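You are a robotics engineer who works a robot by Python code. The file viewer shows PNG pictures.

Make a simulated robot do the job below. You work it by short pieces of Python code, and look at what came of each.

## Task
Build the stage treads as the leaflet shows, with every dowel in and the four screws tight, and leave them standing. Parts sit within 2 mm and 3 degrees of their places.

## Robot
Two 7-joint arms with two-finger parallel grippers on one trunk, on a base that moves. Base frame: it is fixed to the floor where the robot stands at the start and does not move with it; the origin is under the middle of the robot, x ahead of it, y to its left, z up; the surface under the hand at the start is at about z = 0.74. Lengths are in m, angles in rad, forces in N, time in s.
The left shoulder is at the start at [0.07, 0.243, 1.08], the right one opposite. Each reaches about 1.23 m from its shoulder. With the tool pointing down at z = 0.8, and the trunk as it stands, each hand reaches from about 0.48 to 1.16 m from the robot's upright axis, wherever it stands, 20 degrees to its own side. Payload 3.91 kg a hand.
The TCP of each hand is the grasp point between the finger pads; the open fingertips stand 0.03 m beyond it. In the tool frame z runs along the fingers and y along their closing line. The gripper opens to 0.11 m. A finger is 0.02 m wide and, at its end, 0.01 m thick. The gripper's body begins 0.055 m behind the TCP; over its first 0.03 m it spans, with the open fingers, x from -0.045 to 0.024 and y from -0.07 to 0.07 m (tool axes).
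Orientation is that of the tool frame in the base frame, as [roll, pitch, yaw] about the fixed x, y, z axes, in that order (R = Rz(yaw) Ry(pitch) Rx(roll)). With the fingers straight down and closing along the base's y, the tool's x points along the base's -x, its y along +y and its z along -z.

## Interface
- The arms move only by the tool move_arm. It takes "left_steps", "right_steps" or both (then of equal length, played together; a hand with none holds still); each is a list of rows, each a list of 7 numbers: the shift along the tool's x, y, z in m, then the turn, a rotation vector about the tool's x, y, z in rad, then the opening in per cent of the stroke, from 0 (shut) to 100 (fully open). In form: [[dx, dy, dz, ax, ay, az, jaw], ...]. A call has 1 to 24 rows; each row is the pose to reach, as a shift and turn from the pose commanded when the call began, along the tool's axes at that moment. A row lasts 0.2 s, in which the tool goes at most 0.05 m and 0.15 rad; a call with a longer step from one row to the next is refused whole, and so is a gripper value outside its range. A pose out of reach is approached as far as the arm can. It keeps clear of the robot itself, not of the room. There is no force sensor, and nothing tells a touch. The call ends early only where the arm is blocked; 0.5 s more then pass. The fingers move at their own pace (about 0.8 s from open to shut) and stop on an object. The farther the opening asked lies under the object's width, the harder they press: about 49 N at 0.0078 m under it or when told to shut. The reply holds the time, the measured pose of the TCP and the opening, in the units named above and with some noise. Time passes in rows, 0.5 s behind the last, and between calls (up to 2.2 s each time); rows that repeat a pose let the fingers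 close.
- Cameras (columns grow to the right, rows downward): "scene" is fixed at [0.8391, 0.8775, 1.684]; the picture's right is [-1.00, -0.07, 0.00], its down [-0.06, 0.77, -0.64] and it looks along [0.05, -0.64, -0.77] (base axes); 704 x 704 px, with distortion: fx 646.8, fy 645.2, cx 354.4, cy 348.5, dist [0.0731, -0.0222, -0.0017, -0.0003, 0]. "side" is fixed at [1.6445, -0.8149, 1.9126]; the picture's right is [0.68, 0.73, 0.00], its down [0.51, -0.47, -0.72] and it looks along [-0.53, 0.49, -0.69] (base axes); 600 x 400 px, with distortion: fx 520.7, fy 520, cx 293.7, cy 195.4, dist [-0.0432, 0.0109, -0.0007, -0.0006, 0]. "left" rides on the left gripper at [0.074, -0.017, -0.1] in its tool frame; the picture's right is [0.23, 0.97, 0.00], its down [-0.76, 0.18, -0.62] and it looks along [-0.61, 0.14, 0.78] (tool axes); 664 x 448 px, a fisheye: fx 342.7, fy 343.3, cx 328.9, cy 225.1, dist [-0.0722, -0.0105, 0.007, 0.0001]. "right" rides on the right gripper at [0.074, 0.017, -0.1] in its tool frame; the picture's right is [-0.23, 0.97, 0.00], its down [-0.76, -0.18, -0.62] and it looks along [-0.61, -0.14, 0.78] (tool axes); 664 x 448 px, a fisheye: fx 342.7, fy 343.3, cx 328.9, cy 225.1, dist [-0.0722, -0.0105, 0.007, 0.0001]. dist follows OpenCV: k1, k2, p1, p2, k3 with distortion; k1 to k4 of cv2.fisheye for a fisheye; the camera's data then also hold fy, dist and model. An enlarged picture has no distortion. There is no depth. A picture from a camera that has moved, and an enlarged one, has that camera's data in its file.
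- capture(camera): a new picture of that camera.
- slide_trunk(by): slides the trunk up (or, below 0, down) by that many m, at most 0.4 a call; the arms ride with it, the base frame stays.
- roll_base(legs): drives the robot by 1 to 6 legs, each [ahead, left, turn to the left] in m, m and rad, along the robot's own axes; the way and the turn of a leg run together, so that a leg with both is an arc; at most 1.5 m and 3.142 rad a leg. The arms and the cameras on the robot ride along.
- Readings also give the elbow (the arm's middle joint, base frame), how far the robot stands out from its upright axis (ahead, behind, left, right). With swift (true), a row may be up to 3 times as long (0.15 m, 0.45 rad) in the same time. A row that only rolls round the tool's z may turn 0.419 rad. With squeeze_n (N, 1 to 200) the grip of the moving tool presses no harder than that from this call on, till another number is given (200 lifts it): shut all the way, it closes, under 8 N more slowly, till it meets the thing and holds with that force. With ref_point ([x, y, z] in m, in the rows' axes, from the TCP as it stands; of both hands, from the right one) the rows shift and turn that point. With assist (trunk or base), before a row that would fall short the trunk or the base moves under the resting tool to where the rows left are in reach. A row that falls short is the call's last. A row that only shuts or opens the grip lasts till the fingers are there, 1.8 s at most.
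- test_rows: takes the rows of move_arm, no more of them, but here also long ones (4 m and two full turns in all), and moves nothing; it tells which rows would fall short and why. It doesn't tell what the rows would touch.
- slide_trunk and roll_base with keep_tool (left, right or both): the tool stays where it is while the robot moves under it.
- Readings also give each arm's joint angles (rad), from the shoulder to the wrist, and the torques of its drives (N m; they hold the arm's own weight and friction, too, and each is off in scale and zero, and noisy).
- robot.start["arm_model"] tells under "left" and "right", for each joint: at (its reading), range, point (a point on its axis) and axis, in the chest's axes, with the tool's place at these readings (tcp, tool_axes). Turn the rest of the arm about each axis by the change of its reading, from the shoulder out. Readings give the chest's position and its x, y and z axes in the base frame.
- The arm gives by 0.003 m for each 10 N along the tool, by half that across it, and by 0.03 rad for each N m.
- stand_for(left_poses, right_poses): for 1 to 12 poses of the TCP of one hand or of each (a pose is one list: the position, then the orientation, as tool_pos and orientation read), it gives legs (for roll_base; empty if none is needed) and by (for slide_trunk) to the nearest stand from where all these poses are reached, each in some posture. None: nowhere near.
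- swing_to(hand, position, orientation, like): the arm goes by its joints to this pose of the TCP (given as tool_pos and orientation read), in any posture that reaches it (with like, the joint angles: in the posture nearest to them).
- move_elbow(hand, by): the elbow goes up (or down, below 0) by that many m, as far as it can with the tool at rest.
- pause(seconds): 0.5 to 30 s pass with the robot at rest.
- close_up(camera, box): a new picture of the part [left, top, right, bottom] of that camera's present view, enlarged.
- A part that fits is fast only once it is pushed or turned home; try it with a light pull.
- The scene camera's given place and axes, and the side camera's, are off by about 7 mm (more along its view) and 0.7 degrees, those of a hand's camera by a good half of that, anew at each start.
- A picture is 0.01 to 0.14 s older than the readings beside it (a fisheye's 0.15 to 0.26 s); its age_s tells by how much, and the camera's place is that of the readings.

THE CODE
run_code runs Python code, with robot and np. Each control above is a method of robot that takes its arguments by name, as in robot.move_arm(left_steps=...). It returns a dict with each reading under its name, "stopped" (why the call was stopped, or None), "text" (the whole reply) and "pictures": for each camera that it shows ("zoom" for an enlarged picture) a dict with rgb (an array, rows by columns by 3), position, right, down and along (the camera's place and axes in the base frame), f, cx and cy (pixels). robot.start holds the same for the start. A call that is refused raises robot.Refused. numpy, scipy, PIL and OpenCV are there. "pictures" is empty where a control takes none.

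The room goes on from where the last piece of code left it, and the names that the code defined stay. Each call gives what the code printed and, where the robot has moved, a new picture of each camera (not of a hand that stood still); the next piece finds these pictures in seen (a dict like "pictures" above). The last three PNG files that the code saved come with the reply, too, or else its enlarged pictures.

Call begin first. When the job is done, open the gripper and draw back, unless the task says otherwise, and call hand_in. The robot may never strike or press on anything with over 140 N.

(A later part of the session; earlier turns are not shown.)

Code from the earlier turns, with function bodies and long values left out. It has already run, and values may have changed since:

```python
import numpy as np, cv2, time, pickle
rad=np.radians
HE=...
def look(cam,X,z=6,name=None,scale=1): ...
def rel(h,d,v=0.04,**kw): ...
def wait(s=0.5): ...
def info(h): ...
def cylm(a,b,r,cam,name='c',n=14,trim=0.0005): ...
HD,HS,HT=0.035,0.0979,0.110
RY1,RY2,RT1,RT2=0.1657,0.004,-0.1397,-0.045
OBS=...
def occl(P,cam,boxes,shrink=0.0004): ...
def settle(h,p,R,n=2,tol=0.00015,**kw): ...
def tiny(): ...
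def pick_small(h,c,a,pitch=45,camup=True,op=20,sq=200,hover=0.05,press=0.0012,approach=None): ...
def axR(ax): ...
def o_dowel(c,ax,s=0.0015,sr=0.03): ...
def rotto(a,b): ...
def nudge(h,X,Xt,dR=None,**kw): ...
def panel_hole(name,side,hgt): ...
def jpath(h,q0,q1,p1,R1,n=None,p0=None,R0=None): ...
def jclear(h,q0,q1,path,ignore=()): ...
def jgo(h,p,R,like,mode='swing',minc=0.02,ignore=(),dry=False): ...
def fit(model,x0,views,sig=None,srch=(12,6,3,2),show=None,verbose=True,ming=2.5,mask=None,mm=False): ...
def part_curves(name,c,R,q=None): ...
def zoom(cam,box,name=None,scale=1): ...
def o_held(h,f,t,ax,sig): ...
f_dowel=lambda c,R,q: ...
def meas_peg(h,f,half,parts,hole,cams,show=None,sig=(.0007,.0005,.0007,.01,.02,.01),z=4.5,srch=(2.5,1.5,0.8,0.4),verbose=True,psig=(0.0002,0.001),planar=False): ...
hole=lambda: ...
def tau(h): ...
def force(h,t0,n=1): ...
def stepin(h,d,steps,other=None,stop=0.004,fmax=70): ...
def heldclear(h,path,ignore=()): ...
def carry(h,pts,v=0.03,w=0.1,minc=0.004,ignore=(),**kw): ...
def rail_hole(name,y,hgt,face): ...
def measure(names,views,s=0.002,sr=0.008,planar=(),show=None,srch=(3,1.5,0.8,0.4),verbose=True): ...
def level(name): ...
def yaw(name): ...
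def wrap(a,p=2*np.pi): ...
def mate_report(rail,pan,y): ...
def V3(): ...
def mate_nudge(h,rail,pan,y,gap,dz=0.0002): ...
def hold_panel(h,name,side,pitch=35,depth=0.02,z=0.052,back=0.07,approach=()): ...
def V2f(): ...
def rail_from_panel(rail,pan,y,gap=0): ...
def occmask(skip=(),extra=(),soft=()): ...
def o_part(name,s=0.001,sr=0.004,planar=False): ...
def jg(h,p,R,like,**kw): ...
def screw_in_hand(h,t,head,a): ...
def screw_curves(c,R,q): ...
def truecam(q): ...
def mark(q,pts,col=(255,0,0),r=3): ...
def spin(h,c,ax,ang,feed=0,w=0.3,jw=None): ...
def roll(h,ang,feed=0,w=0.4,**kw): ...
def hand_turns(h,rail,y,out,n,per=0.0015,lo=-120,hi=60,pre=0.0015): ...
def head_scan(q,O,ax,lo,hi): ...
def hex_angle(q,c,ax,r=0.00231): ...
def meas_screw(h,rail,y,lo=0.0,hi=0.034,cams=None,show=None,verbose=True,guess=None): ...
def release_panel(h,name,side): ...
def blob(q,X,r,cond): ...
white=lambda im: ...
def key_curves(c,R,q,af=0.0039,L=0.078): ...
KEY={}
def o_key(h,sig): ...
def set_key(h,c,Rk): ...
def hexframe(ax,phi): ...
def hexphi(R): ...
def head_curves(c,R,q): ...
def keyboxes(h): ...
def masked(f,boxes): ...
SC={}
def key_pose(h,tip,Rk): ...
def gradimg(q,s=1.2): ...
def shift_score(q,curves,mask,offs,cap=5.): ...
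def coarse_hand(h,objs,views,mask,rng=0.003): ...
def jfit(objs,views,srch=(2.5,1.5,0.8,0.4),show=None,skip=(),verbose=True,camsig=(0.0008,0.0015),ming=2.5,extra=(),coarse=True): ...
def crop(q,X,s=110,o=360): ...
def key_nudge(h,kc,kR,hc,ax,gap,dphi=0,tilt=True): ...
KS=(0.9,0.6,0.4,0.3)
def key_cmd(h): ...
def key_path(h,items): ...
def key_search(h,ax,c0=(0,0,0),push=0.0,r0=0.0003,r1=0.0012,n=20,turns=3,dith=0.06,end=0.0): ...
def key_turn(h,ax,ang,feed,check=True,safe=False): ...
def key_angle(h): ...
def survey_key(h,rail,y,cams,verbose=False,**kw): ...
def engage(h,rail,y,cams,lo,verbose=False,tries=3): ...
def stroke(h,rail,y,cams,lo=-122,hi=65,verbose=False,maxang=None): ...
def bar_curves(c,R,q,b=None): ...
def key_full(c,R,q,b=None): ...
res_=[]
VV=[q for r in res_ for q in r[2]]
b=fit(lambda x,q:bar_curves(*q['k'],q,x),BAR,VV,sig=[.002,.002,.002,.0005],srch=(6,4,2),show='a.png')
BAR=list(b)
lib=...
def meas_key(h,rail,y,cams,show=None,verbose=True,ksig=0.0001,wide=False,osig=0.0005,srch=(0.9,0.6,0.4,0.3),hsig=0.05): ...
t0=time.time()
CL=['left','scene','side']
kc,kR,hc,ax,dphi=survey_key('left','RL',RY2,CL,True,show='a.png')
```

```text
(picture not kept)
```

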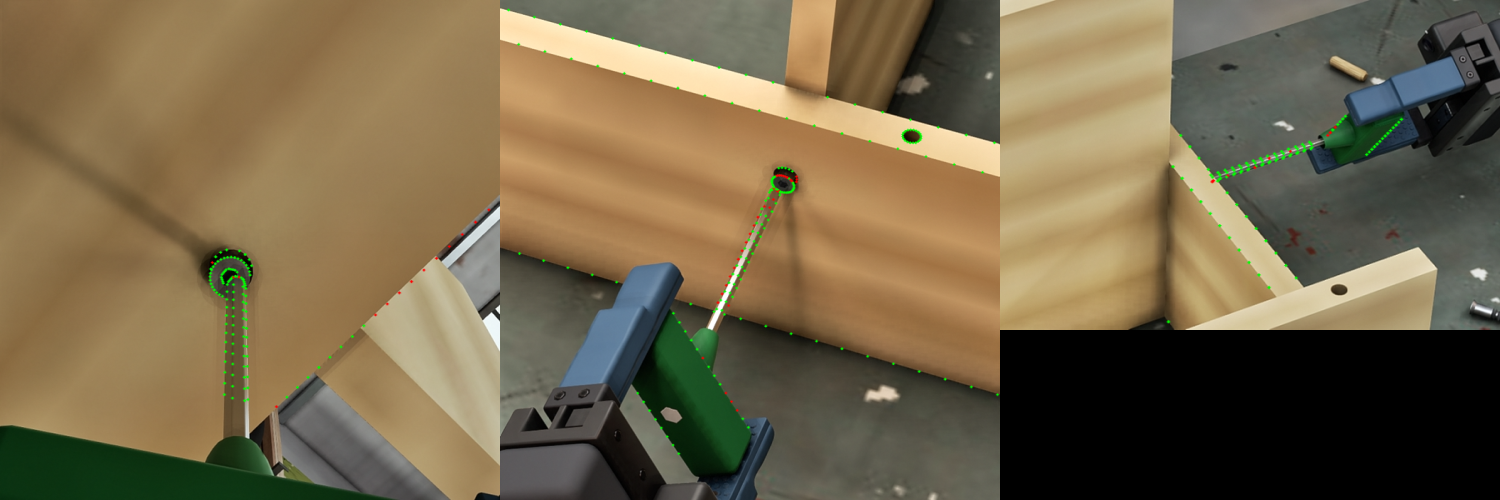

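```python
tiny()
import inspect
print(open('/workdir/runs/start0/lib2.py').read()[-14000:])
```

```text
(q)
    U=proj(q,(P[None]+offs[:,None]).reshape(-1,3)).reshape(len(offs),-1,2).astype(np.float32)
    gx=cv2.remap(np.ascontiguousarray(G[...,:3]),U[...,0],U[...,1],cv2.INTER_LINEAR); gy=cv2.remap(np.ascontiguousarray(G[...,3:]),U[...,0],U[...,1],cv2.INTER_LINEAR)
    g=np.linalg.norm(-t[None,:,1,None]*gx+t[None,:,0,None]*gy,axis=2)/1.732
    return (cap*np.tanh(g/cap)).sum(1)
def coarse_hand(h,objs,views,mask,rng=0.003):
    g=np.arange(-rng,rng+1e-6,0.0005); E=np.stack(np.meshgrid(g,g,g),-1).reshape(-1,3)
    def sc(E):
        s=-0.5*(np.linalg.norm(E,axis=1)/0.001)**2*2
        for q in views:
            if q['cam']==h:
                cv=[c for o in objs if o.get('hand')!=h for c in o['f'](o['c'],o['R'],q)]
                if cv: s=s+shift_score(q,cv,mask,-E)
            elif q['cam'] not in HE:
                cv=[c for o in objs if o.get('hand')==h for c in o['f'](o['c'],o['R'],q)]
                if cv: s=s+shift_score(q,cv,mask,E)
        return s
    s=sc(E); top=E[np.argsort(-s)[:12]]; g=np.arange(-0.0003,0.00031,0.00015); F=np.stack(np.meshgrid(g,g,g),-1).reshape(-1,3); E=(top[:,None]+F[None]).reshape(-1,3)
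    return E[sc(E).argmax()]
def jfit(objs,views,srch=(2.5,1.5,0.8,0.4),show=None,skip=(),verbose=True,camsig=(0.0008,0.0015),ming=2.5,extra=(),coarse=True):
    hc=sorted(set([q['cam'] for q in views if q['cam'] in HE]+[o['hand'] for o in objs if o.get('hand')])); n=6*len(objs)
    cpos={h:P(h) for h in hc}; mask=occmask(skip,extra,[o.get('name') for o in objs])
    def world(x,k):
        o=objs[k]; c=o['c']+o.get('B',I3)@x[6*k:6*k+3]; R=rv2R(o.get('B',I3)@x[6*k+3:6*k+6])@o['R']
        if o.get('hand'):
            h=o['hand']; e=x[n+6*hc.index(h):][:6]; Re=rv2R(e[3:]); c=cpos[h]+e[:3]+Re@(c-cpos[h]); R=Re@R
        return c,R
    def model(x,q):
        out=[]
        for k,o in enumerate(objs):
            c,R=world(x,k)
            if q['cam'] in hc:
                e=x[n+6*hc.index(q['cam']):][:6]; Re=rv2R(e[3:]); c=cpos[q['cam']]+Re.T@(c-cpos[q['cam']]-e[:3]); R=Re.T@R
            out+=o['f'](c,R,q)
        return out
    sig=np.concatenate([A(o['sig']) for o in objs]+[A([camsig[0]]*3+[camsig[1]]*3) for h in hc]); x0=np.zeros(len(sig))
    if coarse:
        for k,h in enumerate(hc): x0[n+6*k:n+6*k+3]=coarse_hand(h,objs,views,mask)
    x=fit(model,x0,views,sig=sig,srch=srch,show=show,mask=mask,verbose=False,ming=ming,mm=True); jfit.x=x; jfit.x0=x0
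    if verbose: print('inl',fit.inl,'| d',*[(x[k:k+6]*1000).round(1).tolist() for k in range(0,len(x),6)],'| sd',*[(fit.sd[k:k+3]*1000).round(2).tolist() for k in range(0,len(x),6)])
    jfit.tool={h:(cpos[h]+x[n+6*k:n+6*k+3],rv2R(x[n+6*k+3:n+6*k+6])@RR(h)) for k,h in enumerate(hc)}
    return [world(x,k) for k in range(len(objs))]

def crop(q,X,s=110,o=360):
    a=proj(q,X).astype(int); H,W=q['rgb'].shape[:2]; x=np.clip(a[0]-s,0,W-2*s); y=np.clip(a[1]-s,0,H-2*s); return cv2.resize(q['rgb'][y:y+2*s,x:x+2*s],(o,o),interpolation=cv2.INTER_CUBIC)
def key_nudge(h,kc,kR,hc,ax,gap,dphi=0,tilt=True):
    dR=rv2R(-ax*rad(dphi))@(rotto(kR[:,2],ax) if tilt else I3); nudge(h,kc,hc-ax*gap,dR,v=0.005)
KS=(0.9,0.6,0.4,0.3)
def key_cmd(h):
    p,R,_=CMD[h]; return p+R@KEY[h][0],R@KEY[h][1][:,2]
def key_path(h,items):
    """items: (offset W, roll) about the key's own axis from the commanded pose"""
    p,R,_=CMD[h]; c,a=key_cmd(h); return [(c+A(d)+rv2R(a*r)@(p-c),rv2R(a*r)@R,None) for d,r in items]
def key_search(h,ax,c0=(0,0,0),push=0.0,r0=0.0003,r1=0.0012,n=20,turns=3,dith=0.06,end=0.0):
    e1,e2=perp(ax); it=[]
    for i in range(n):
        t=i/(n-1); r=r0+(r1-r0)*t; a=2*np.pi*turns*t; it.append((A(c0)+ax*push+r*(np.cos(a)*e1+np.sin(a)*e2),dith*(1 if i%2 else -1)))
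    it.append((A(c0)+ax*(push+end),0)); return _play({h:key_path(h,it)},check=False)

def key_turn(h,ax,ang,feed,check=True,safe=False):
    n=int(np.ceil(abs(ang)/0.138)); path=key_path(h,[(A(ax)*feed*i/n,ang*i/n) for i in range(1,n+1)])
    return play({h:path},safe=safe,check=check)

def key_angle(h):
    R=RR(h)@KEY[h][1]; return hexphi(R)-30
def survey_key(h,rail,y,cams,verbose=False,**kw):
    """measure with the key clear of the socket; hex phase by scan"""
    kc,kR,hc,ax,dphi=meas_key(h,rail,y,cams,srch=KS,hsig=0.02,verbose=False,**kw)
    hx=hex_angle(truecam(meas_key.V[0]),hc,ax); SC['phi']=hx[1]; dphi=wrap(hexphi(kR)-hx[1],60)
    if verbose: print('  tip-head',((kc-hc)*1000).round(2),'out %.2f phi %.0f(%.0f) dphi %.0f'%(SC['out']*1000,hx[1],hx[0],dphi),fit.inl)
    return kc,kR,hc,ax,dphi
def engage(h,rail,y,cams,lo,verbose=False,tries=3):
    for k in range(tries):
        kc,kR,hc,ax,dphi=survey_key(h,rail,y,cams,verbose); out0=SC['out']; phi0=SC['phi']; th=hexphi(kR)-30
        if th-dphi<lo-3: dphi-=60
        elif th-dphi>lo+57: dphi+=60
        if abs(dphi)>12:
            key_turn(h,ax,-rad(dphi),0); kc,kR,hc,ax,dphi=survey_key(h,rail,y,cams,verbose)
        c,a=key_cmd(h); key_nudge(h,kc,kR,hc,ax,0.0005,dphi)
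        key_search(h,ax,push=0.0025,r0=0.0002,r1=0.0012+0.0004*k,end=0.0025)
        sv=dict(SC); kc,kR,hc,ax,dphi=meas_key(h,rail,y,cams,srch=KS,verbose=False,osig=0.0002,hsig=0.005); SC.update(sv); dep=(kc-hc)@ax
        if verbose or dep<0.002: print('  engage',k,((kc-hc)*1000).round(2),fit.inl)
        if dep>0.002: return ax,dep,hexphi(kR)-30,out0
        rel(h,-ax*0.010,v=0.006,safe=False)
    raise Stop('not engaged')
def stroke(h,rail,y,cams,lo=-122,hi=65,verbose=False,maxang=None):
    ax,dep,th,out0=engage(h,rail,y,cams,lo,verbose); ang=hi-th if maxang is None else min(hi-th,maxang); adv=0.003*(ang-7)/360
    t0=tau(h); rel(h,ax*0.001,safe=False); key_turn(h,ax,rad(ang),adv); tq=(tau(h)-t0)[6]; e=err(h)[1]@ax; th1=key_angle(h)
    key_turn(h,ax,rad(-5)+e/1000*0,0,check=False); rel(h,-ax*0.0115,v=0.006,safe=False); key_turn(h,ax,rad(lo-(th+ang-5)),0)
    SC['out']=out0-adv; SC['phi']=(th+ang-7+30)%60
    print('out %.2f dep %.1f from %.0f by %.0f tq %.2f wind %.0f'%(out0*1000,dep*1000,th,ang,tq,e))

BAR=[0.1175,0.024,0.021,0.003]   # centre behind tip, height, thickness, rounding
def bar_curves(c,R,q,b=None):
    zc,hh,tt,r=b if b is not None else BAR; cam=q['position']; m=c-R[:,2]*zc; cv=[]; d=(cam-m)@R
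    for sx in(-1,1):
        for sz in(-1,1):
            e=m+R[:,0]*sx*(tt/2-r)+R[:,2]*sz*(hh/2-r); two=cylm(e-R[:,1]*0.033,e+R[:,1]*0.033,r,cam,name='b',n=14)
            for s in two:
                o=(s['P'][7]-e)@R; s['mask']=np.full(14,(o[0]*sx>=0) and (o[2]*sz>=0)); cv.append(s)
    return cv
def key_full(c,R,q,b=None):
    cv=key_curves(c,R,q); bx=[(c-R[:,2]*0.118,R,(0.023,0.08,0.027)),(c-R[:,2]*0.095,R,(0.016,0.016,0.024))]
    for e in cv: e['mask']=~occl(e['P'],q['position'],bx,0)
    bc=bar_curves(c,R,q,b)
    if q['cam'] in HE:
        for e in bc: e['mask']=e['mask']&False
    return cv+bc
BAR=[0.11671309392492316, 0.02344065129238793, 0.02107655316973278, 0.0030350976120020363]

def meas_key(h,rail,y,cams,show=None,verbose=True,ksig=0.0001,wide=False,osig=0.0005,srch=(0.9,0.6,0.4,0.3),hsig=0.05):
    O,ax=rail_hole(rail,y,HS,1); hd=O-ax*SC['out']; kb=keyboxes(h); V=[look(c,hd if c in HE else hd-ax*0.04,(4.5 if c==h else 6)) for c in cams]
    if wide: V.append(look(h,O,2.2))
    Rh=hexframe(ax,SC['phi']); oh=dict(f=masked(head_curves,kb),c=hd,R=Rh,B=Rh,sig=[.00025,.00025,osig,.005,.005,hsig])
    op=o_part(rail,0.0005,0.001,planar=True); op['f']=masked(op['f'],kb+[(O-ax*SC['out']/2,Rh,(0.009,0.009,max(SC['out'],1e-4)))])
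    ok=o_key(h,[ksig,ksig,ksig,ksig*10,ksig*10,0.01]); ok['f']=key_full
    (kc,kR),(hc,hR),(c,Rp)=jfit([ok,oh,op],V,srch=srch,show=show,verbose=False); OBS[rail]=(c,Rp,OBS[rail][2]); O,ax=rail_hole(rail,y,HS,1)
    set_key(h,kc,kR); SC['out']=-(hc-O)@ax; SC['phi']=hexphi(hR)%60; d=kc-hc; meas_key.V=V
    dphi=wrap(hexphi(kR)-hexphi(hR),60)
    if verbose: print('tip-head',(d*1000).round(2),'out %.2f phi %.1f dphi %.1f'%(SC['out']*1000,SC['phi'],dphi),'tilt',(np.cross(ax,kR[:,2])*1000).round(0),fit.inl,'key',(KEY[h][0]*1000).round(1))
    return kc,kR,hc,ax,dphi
at 957 s; pictures: t.png
```

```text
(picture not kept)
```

```python
tiny()
s=open('/workdir/runs/start0/lib0.py').read(); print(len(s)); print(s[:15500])
```

```text
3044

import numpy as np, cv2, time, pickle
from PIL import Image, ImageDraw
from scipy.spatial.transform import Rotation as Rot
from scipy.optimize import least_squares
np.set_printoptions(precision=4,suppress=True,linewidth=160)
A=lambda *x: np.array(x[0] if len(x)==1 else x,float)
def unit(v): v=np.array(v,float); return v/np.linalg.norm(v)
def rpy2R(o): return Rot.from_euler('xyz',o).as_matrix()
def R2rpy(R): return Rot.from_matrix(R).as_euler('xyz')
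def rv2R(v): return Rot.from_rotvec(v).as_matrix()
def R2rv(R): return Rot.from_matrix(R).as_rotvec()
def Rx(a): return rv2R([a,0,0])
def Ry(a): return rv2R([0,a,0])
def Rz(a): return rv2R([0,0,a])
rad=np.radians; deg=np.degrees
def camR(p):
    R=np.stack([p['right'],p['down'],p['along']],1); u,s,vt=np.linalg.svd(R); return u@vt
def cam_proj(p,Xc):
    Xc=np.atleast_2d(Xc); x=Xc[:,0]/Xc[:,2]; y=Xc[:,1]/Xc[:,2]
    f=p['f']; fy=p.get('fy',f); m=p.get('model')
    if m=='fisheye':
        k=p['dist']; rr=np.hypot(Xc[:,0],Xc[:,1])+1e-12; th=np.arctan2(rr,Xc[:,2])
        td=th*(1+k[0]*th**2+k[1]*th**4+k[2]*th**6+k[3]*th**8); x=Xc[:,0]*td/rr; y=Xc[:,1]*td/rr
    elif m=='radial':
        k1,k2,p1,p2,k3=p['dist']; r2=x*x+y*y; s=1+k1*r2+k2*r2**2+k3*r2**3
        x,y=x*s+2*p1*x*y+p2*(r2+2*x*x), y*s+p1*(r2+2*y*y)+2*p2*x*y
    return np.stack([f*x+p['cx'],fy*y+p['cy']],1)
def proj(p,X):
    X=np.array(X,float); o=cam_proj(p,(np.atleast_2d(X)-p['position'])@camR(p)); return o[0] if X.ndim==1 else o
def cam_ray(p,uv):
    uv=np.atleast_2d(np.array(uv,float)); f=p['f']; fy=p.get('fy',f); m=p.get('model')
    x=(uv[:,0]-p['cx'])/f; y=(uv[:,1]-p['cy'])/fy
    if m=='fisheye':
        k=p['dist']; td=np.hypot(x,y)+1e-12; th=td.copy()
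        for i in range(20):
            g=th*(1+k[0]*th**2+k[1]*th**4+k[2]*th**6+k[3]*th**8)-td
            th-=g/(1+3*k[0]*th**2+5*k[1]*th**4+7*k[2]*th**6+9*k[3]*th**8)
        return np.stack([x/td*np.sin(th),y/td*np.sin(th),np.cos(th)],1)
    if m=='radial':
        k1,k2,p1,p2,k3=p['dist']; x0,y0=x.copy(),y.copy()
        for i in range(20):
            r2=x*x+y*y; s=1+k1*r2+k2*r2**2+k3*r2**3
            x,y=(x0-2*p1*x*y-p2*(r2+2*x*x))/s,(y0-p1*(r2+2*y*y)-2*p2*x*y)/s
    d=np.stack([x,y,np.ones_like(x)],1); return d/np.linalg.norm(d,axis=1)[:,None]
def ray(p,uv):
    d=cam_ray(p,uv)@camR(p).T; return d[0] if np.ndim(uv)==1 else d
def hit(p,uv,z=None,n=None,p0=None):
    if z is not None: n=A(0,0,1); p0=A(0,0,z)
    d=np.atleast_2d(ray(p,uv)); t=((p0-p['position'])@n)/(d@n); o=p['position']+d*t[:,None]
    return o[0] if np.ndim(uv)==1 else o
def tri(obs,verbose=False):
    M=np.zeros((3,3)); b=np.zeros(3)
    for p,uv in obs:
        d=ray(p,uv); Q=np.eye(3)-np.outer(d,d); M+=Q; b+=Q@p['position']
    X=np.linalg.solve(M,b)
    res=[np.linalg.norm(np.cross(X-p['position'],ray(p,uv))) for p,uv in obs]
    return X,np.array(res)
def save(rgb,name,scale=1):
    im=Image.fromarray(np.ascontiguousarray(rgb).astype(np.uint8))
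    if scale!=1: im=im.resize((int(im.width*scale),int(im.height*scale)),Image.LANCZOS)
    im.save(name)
at 957 s; pictures: t.png
```

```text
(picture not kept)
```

```python
tiny()
s=open('/workdir/runs/start0/lib0.py').read(); print(s[15500:]); s1=open('/workdir/runs/start0/lib1.py').read(); s2=open('/workdir/runs/start0/lib2.py').read(); print(len(s1),len(s2))
```

```text
11126 51000
at 957 s; pictures: t.png
```

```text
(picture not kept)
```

```python
tiny(); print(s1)
```

```text
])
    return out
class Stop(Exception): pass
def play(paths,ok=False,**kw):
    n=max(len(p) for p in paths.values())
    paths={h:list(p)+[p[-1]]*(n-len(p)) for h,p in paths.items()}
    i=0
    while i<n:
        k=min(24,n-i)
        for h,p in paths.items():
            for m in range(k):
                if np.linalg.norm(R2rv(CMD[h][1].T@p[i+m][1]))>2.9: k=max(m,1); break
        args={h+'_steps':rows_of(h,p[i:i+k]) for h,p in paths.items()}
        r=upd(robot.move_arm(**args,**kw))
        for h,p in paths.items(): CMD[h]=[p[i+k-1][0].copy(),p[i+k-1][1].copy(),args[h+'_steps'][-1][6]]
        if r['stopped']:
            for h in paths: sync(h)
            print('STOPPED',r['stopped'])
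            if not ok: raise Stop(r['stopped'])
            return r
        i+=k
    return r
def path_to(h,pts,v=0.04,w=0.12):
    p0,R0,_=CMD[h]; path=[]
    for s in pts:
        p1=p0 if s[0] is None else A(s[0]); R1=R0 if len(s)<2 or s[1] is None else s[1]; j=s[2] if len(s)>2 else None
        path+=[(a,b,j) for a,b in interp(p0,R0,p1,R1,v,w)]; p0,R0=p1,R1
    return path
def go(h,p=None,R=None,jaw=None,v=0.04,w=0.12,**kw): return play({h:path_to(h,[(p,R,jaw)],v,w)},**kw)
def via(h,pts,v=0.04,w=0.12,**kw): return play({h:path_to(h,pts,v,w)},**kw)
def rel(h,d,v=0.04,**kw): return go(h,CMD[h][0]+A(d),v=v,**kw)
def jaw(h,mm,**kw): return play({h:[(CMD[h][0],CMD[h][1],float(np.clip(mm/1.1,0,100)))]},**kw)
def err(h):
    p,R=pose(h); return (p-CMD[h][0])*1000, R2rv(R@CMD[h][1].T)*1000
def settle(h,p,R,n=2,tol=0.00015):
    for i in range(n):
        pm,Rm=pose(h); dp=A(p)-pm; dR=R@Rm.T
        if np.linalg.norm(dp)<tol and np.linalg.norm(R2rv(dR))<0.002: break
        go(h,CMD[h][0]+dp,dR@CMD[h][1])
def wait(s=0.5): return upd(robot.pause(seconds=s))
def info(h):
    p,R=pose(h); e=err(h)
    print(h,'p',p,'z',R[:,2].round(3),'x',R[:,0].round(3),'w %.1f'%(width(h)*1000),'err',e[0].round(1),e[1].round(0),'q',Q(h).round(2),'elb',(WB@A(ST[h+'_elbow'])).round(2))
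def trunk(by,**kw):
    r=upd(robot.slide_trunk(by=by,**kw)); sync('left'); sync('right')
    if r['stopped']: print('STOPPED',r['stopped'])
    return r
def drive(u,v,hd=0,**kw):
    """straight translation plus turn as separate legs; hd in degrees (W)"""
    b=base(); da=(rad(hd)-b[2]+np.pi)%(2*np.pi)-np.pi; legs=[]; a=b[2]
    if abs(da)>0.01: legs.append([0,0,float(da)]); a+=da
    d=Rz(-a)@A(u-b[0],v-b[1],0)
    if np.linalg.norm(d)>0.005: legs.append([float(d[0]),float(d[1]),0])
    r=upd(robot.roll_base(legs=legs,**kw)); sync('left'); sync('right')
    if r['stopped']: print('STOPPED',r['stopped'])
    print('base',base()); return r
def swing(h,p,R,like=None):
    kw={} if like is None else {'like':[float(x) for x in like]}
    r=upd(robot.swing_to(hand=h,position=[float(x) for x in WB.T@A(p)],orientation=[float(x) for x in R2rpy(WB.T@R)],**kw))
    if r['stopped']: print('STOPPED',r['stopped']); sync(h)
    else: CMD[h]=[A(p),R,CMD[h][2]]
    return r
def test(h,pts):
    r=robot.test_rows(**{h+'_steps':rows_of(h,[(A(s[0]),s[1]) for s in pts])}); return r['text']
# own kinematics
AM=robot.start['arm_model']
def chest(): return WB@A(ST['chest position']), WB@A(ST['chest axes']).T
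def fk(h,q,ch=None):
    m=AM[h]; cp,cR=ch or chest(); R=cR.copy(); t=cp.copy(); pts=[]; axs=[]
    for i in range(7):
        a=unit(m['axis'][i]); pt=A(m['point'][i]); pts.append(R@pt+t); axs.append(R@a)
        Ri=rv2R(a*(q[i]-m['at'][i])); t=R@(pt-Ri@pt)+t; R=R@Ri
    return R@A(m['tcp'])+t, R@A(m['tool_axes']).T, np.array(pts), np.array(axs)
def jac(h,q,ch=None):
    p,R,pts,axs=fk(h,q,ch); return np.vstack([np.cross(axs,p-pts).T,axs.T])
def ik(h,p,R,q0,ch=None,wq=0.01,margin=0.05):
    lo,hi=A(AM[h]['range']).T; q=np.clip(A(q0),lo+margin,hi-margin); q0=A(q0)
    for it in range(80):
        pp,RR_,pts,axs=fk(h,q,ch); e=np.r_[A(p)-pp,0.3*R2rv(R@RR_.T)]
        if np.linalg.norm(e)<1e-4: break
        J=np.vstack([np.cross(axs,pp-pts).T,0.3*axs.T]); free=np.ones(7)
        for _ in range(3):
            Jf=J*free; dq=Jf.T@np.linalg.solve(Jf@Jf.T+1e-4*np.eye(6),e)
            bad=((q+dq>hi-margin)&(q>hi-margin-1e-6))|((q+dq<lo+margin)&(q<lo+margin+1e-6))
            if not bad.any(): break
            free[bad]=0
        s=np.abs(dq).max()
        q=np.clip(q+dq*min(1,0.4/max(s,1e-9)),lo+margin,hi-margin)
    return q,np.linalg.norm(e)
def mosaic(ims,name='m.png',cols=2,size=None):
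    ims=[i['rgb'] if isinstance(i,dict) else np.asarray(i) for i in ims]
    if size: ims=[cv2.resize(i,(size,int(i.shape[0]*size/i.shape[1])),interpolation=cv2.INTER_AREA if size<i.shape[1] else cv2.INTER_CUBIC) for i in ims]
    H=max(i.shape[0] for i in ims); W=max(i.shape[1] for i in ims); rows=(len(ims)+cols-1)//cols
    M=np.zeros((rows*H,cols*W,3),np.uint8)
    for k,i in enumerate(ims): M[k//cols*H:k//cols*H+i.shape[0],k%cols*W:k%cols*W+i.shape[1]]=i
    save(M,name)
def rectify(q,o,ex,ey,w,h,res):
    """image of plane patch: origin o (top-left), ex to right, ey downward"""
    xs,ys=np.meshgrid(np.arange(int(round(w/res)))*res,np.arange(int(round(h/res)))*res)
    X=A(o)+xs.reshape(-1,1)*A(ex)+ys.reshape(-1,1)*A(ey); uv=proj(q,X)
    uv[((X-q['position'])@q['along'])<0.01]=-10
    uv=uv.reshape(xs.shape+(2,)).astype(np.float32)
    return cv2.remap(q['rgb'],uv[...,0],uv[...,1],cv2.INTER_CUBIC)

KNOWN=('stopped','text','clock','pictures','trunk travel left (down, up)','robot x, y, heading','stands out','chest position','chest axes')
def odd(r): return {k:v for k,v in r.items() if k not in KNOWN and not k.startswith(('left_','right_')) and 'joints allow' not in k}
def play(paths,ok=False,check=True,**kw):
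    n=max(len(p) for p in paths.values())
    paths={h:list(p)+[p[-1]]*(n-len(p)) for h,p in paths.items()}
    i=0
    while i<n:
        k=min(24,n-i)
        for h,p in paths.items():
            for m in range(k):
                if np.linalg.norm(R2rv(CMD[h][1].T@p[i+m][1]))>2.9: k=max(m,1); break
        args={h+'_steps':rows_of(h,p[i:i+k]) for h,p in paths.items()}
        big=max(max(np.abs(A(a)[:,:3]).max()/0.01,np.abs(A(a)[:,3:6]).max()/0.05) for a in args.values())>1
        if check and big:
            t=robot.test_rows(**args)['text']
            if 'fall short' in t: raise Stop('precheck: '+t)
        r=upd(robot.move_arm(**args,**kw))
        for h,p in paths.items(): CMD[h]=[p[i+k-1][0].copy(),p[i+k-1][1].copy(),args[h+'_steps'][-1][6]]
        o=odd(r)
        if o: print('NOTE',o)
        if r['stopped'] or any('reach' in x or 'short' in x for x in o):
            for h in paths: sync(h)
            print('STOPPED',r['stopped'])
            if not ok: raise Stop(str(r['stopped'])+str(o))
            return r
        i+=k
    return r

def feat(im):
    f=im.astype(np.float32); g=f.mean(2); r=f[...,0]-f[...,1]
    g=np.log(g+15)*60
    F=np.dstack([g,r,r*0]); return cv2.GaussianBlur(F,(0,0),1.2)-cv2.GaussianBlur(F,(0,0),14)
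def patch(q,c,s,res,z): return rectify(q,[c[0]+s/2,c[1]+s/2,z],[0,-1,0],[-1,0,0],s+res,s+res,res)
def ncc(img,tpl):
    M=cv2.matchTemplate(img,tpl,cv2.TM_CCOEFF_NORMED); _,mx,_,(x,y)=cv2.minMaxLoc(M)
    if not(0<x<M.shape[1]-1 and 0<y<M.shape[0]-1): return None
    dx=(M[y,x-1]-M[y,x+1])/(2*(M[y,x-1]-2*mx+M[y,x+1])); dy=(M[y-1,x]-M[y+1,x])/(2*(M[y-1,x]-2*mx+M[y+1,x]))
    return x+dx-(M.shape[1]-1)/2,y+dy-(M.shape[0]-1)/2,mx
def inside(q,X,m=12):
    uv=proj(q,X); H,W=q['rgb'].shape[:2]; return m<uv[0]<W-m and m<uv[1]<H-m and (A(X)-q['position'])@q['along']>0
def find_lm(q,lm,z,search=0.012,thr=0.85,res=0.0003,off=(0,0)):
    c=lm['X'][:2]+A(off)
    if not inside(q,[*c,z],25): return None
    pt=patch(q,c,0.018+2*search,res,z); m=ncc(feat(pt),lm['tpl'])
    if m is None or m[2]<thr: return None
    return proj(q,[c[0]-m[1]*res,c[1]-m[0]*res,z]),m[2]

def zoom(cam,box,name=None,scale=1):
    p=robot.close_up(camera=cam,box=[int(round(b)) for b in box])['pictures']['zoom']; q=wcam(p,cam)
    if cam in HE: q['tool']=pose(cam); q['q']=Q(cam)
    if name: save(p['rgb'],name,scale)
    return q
at 957 s; pictures: t.png
```

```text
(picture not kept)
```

```python
tiny(); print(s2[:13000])
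```

```text
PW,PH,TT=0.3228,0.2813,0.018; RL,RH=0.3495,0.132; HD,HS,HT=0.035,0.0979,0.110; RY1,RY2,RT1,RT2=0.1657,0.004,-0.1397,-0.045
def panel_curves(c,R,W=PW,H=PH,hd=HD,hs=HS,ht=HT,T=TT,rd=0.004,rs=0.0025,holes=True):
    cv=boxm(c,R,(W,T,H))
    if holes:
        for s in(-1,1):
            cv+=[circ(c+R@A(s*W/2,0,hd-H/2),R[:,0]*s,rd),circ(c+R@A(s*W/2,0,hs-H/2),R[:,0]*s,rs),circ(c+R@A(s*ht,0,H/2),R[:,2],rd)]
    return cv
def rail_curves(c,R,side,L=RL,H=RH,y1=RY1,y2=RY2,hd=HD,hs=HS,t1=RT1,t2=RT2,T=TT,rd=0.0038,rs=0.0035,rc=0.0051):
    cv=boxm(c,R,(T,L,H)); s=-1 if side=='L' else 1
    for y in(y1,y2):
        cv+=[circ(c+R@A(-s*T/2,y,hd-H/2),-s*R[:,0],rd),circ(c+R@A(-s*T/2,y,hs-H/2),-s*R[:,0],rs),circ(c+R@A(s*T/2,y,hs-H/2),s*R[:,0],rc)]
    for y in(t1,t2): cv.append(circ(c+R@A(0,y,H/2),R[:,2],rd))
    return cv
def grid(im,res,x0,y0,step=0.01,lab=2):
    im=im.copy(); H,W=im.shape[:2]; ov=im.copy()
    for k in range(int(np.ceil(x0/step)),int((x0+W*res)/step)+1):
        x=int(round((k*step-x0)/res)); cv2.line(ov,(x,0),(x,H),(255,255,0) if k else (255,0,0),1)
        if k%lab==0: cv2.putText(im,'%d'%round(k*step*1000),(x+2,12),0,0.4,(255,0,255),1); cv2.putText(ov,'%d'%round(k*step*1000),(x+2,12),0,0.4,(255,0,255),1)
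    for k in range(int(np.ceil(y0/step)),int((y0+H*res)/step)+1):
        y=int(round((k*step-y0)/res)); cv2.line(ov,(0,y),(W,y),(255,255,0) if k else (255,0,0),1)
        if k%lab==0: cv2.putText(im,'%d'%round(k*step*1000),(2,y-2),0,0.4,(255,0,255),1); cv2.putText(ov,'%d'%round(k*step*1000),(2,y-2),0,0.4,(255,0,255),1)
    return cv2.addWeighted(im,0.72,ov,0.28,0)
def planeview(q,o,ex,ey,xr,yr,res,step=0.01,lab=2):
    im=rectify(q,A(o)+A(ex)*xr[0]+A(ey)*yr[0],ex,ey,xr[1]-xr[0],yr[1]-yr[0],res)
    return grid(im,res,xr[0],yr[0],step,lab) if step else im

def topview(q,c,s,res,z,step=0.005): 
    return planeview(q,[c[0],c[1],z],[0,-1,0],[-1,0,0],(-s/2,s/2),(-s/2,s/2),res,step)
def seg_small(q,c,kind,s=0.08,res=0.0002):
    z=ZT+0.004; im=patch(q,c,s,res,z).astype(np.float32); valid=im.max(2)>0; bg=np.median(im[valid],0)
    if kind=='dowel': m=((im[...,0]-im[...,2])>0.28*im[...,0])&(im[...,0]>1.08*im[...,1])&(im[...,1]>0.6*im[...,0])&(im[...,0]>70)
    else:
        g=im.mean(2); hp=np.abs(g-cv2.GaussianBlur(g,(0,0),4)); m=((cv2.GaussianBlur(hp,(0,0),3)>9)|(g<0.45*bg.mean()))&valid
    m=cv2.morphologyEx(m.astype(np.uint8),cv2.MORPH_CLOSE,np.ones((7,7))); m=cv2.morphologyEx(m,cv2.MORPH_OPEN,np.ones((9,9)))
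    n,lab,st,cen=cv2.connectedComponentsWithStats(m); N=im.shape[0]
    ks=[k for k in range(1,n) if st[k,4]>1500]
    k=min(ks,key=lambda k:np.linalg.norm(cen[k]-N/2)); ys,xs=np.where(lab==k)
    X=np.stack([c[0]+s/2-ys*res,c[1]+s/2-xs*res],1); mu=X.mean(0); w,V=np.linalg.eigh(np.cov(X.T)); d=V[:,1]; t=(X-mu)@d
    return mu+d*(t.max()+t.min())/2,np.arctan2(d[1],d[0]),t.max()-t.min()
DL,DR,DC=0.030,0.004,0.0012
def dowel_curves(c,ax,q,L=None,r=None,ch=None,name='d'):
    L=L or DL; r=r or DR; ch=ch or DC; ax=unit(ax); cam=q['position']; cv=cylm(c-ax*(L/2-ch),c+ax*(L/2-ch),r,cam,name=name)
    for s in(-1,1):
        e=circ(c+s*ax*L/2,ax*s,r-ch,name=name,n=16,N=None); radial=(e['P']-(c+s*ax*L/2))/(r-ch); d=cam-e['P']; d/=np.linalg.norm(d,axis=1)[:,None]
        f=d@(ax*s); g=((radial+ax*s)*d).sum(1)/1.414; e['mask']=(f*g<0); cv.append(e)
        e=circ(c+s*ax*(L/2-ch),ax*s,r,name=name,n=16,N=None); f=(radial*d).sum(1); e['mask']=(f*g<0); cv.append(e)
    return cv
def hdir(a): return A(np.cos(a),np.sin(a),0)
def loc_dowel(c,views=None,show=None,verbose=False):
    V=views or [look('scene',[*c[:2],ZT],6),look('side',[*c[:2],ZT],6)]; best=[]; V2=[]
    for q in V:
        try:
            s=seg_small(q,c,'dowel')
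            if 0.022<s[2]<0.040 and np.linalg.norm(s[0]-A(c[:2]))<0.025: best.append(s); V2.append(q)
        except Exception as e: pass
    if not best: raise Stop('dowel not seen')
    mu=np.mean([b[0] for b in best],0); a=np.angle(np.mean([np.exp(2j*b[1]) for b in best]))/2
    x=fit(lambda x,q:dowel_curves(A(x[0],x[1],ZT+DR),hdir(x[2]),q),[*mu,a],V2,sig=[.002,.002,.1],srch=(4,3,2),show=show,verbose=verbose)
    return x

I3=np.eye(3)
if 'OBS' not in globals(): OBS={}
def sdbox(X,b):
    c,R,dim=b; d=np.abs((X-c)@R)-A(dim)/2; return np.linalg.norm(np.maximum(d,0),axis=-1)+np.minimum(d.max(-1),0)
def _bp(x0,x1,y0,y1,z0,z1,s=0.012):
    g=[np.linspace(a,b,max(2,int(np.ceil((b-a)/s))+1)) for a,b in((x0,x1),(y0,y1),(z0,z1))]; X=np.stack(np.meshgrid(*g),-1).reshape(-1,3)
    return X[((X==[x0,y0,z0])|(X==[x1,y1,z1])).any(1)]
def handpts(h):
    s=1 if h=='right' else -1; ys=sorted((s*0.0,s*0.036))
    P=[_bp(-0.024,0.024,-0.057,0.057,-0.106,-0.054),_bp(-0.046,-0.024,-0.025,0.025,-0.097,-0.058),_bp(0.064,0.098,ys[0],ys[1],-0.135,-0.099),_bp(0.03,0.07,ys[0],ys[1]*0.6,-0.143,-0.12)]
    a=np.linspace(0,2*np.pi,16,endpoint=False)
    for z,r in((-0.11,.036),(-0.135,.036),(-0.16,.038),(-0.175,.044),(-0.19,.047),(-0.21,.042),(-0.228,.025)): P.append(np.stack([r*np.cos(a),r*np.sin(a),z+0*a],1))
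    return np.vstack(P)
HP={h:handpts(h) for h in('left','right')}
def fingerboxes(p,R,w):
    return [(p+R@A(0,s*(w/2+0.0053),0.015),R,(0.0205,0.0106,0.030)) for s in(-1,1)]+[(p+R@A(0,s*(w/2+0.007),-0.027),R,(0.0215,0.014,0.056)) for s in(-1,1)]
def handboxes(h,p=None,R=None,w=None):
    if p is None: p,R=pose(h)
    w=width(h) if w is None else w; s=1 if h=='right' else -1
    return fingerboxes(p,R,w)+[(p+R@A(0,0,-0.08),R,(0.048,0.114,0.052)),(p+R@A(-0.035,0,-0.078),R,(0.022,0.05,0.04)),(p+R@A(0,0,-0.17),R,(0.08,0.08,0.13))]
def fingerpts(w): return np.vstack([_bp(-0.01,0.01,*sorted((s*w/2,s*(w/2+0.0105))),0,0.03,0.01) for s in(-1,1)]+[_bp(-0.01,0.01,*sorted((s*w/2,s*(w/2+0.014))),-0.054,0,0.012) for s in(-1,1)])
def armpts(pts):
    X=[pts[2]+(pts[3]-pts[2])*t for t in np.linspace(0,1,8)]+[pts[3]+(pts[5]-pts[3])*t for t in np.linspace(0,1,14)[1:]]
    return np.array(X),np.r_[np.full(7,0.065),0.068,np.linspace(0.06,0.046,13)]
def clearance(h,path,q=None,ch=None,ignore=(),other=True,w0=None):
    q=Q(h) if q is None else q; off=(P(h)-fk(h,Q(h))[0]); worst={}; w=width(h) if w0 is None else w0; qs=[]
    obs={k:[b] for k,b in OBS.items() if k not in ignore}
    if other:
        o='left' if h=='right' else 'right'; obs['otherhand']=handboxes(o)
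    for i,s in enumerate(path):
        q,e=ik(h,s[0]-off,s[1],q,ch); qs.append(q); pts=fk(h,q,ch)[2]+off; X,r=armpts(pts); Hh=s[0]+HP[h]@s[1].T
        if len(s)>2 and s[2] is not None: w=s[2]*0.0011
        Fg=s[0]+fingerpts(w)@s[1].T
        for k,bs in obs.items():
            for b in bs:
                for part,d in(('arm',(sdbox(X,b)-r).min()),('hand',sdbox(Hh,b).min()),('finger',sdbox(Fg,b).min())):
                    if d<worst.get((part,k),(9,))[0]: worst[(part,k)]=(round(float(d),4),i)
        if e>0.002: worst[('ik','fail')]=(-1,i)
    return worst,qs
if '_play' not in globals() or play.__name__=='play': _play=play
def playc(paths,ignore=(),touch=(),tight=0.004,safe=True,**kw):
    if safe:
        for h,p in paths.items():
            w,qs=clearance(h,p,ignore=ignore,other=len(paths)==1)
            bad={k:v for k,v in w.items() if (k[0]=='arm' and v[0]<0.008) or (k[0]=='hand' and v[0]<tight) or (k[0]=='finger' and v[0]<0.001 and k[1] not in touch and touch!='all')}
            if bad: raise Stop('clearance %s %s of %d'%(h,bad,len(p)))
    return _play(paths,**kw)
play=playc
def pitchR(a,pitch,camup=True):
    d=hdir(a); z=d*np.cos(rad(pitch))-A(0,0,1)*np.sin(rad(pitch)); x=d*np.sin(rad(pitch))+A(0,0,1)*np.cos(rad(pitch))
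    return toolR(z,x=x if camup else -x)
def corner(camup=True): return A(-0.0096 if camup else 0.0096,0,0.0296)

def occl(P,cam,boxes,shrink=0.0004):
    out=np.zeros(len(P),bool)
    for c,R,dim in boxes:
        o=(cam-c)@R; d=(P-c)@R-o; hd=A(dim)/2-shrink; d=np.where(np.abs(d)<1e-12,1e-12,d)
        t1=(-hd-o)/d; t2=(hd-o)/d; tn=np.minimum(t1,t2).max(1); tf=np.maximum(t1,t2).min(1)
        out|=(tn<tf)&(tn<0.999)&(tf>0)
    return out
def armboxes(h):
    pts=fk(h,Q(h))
at 957 s; pictures: t.png
```

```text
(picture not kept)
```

```python
tiny(); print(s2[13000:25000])
```

```text
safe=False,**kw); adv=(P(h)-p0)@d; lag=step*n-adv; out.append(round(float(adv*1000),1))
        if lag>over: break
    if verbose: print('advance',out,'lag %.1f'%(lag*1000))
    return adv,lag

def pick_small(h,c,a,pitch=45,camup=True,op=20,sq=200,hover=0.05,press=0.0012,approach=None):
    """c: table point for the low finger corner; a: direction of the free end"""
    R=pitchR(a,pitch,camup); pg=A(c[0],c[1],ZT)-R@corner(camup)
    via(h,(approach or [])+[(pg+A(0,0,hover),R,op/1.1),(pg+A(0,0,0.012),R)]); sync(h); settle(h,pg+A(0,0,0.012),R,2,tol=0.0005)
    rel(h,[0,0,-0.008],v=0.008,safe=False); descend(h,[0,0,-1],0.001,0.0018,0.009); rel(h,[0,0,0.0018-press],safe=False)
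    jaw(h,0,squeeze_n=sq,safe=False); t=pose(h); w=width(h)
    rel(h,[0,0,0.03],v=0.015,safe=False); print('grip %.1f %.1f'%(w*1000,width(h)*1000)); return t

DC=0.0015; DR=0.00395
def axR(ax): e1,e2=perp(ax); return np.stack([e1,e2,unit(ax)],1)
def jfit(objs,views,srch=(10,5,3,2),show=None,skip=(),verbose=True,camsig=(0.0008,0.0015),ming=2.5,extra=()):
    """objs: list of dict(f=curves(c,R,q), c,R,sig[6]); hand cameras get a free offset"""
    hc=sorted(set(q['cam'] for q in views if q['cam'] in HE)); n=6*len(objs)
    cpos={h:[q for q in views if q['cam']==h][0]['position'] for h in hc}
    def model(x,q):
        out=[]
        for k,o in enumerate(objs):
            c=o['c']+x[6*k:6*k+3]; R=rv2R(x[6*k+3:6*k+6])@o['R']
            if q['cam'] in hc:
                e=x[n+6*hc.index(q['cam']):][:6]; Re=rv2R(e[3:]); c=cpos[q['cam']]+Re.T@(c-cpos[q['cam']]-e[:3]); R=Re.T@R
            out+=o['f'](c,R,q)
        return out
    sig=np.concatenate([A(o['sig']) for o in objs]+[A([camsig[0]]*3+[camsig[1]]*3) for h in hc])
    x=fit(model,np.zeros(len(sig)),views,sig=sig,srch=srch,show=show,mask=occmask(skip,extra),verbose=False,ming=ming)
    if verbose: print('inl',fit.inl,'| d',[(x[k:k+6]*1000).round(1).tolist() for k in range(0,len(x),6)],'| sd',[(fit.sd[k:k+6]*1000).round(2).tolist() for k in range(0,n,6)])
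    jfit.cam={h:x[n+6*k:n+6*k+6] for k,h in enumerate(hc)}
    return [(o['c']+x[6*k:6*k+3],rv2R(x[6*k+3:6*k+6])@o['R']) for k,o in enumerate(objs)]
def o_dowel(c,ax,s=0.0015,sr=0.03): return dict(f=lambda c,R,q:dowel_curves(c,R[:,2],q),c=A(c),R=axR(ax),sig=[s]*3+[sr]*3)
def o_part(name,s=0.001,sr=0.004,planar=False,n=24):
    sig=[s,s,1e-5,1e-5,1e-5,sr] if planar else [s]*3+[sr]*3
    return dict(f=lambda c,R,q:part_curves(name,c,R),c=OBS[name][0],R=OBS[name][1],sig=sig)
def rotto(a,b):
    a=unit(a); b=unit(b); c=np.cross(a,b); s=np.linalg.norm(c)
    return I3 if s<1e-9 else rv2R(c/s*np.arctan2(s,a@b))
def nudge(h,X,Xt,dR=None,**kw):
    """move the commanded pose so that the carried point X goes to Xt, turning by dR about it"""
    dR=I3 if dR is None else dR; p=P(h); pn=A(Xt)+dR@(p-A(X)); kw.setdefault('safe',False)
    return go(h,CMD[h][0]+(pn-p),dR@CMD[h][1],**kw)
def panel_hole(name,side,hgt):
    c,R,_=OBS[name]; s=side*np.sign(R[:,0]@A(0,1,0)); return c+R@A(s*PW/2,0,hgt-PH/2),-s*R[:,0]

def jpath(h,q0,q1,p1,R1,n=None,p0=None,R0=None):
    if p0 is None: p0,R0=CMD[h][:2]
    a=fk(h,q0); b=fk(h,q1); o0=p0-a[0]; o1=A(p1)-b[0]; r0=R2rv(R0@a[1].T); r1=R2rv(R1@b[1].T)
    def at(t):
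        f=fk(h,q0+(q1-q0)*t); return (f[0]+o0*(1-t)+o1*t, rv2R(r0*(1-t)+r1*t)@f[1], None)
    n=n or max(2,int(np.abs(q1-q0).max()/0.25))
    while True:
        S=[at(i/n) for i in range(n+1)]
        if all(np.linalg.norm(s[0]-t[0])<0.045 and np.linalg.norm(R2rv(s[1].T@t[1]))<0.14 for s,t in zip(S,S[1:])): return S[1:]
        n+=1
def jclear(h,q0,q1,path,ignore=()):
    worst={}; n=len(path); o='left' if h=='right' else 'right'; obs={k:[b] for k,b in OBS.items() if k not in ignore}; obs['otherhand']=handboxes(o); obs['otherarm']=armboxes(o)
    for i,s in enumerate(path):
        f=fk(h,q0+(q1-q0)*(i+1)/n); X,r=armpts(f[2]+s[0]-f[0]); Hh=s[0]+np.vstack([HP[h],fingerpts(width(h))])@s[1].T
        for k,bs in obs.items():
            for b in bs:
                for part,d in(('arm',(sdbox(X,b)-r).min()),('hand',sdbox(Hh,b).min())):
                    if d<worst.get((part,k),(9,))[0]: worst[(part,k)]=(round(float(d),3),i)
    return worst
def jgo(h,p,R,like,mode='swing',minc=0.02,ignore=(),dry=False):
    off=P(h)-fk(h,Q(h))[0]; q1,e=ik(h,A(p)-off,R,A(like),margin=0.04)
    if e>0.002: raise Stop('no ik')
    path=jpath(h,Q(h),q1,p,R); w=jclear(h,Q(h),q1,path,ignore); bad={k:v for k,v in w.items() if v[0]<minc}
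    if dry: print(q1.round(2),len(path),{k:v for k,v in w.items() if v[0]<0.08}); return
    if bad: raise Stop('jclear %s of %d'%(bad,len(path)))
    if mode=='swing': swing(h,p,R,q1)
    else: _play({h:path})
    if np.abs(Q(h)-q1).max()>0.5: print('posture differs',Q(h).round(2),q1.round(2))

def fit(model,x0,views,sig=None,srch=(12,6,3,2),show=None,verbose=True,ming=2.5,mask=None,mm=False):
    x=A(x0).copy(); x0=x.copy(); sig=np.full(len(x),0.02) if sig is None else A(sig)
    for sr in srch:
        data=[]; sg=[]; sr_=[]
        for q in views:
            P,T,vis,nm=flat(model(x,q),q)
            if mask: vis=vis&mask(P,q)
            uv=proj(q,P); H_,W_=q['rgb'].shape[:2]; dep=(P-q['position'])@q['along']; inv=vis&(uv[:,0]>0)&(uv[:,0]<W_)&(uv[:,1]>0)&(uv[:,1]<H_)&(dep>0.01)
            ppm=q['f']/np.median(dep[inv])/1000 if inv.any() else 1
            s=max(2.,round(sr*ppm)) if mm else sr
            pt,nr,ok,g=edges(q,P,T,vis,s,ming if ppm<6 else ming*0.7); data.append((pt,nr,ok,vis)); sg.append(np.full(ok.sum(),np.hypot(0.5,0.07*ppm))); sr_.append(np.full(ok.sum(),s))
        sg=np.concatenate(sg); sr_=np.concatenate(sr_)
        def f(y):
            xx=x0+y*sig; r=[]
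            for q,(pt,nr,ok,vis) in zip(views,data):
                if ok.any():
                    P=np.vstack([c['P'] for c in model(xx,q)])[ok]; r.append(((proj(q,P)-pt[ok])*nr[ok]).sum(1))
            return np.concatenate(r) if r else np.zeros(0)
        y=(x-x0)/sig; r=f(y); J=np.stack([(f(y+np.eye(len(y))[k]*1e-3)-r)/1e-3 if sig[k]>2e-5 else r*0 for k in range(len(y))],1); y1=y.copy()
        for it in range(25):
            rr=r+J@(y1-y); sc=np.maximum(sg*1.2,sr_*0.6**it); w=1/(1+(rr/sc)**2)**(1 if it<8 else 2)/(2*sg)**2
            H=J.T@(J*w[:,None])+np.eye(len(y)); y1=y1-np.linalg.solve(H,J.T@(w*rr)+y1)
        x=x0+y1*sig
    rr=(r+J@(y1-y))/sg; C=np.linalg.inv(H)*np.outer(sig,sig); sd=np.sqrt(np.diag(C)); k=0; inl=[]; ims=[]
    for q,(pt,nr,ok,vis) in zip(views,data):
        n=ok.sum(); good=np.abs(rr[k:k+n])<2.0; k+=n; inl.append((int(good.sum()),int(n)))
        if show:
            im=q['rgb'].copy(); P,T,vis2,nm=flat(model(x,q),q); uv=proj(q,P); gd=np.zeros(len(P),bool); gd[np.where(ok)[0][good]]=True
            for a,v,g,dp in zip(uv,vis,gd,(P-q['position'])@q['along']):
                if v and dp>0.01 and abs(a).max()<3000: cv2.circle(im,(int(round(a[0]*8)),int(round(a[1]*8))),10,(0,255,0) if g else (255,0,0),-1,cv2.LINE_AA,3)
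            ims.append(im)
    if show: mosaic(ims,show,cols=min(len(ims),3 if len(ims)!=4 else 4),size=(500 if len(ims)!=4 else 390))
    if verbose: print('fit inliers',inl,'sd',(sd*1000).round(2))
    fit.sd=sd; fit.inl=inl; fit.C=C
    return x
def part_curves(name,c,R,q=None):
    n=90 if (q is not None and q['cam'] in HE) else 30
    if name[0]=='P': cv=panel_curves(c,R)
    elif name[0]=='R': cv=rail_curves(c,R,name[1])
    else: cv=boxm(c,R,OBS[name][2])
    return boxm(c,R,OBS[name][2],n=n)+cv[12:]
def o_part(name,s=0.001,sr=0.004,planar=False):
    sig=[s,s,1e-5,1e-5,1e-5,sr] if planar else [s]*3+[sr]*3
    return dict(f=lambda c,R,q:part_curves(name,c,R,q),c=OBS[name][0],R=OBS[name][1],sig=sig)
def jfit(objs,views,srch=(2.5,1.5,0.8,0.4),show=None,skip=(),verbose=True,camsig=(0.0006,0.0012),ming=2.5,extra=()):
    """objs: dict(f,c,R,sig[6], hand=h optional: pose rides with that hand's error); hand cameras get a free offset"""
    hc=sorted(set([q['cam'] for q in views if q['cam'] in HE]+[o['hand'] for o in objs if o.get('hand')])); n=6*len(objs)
at 957 s; pictures: t.png
```

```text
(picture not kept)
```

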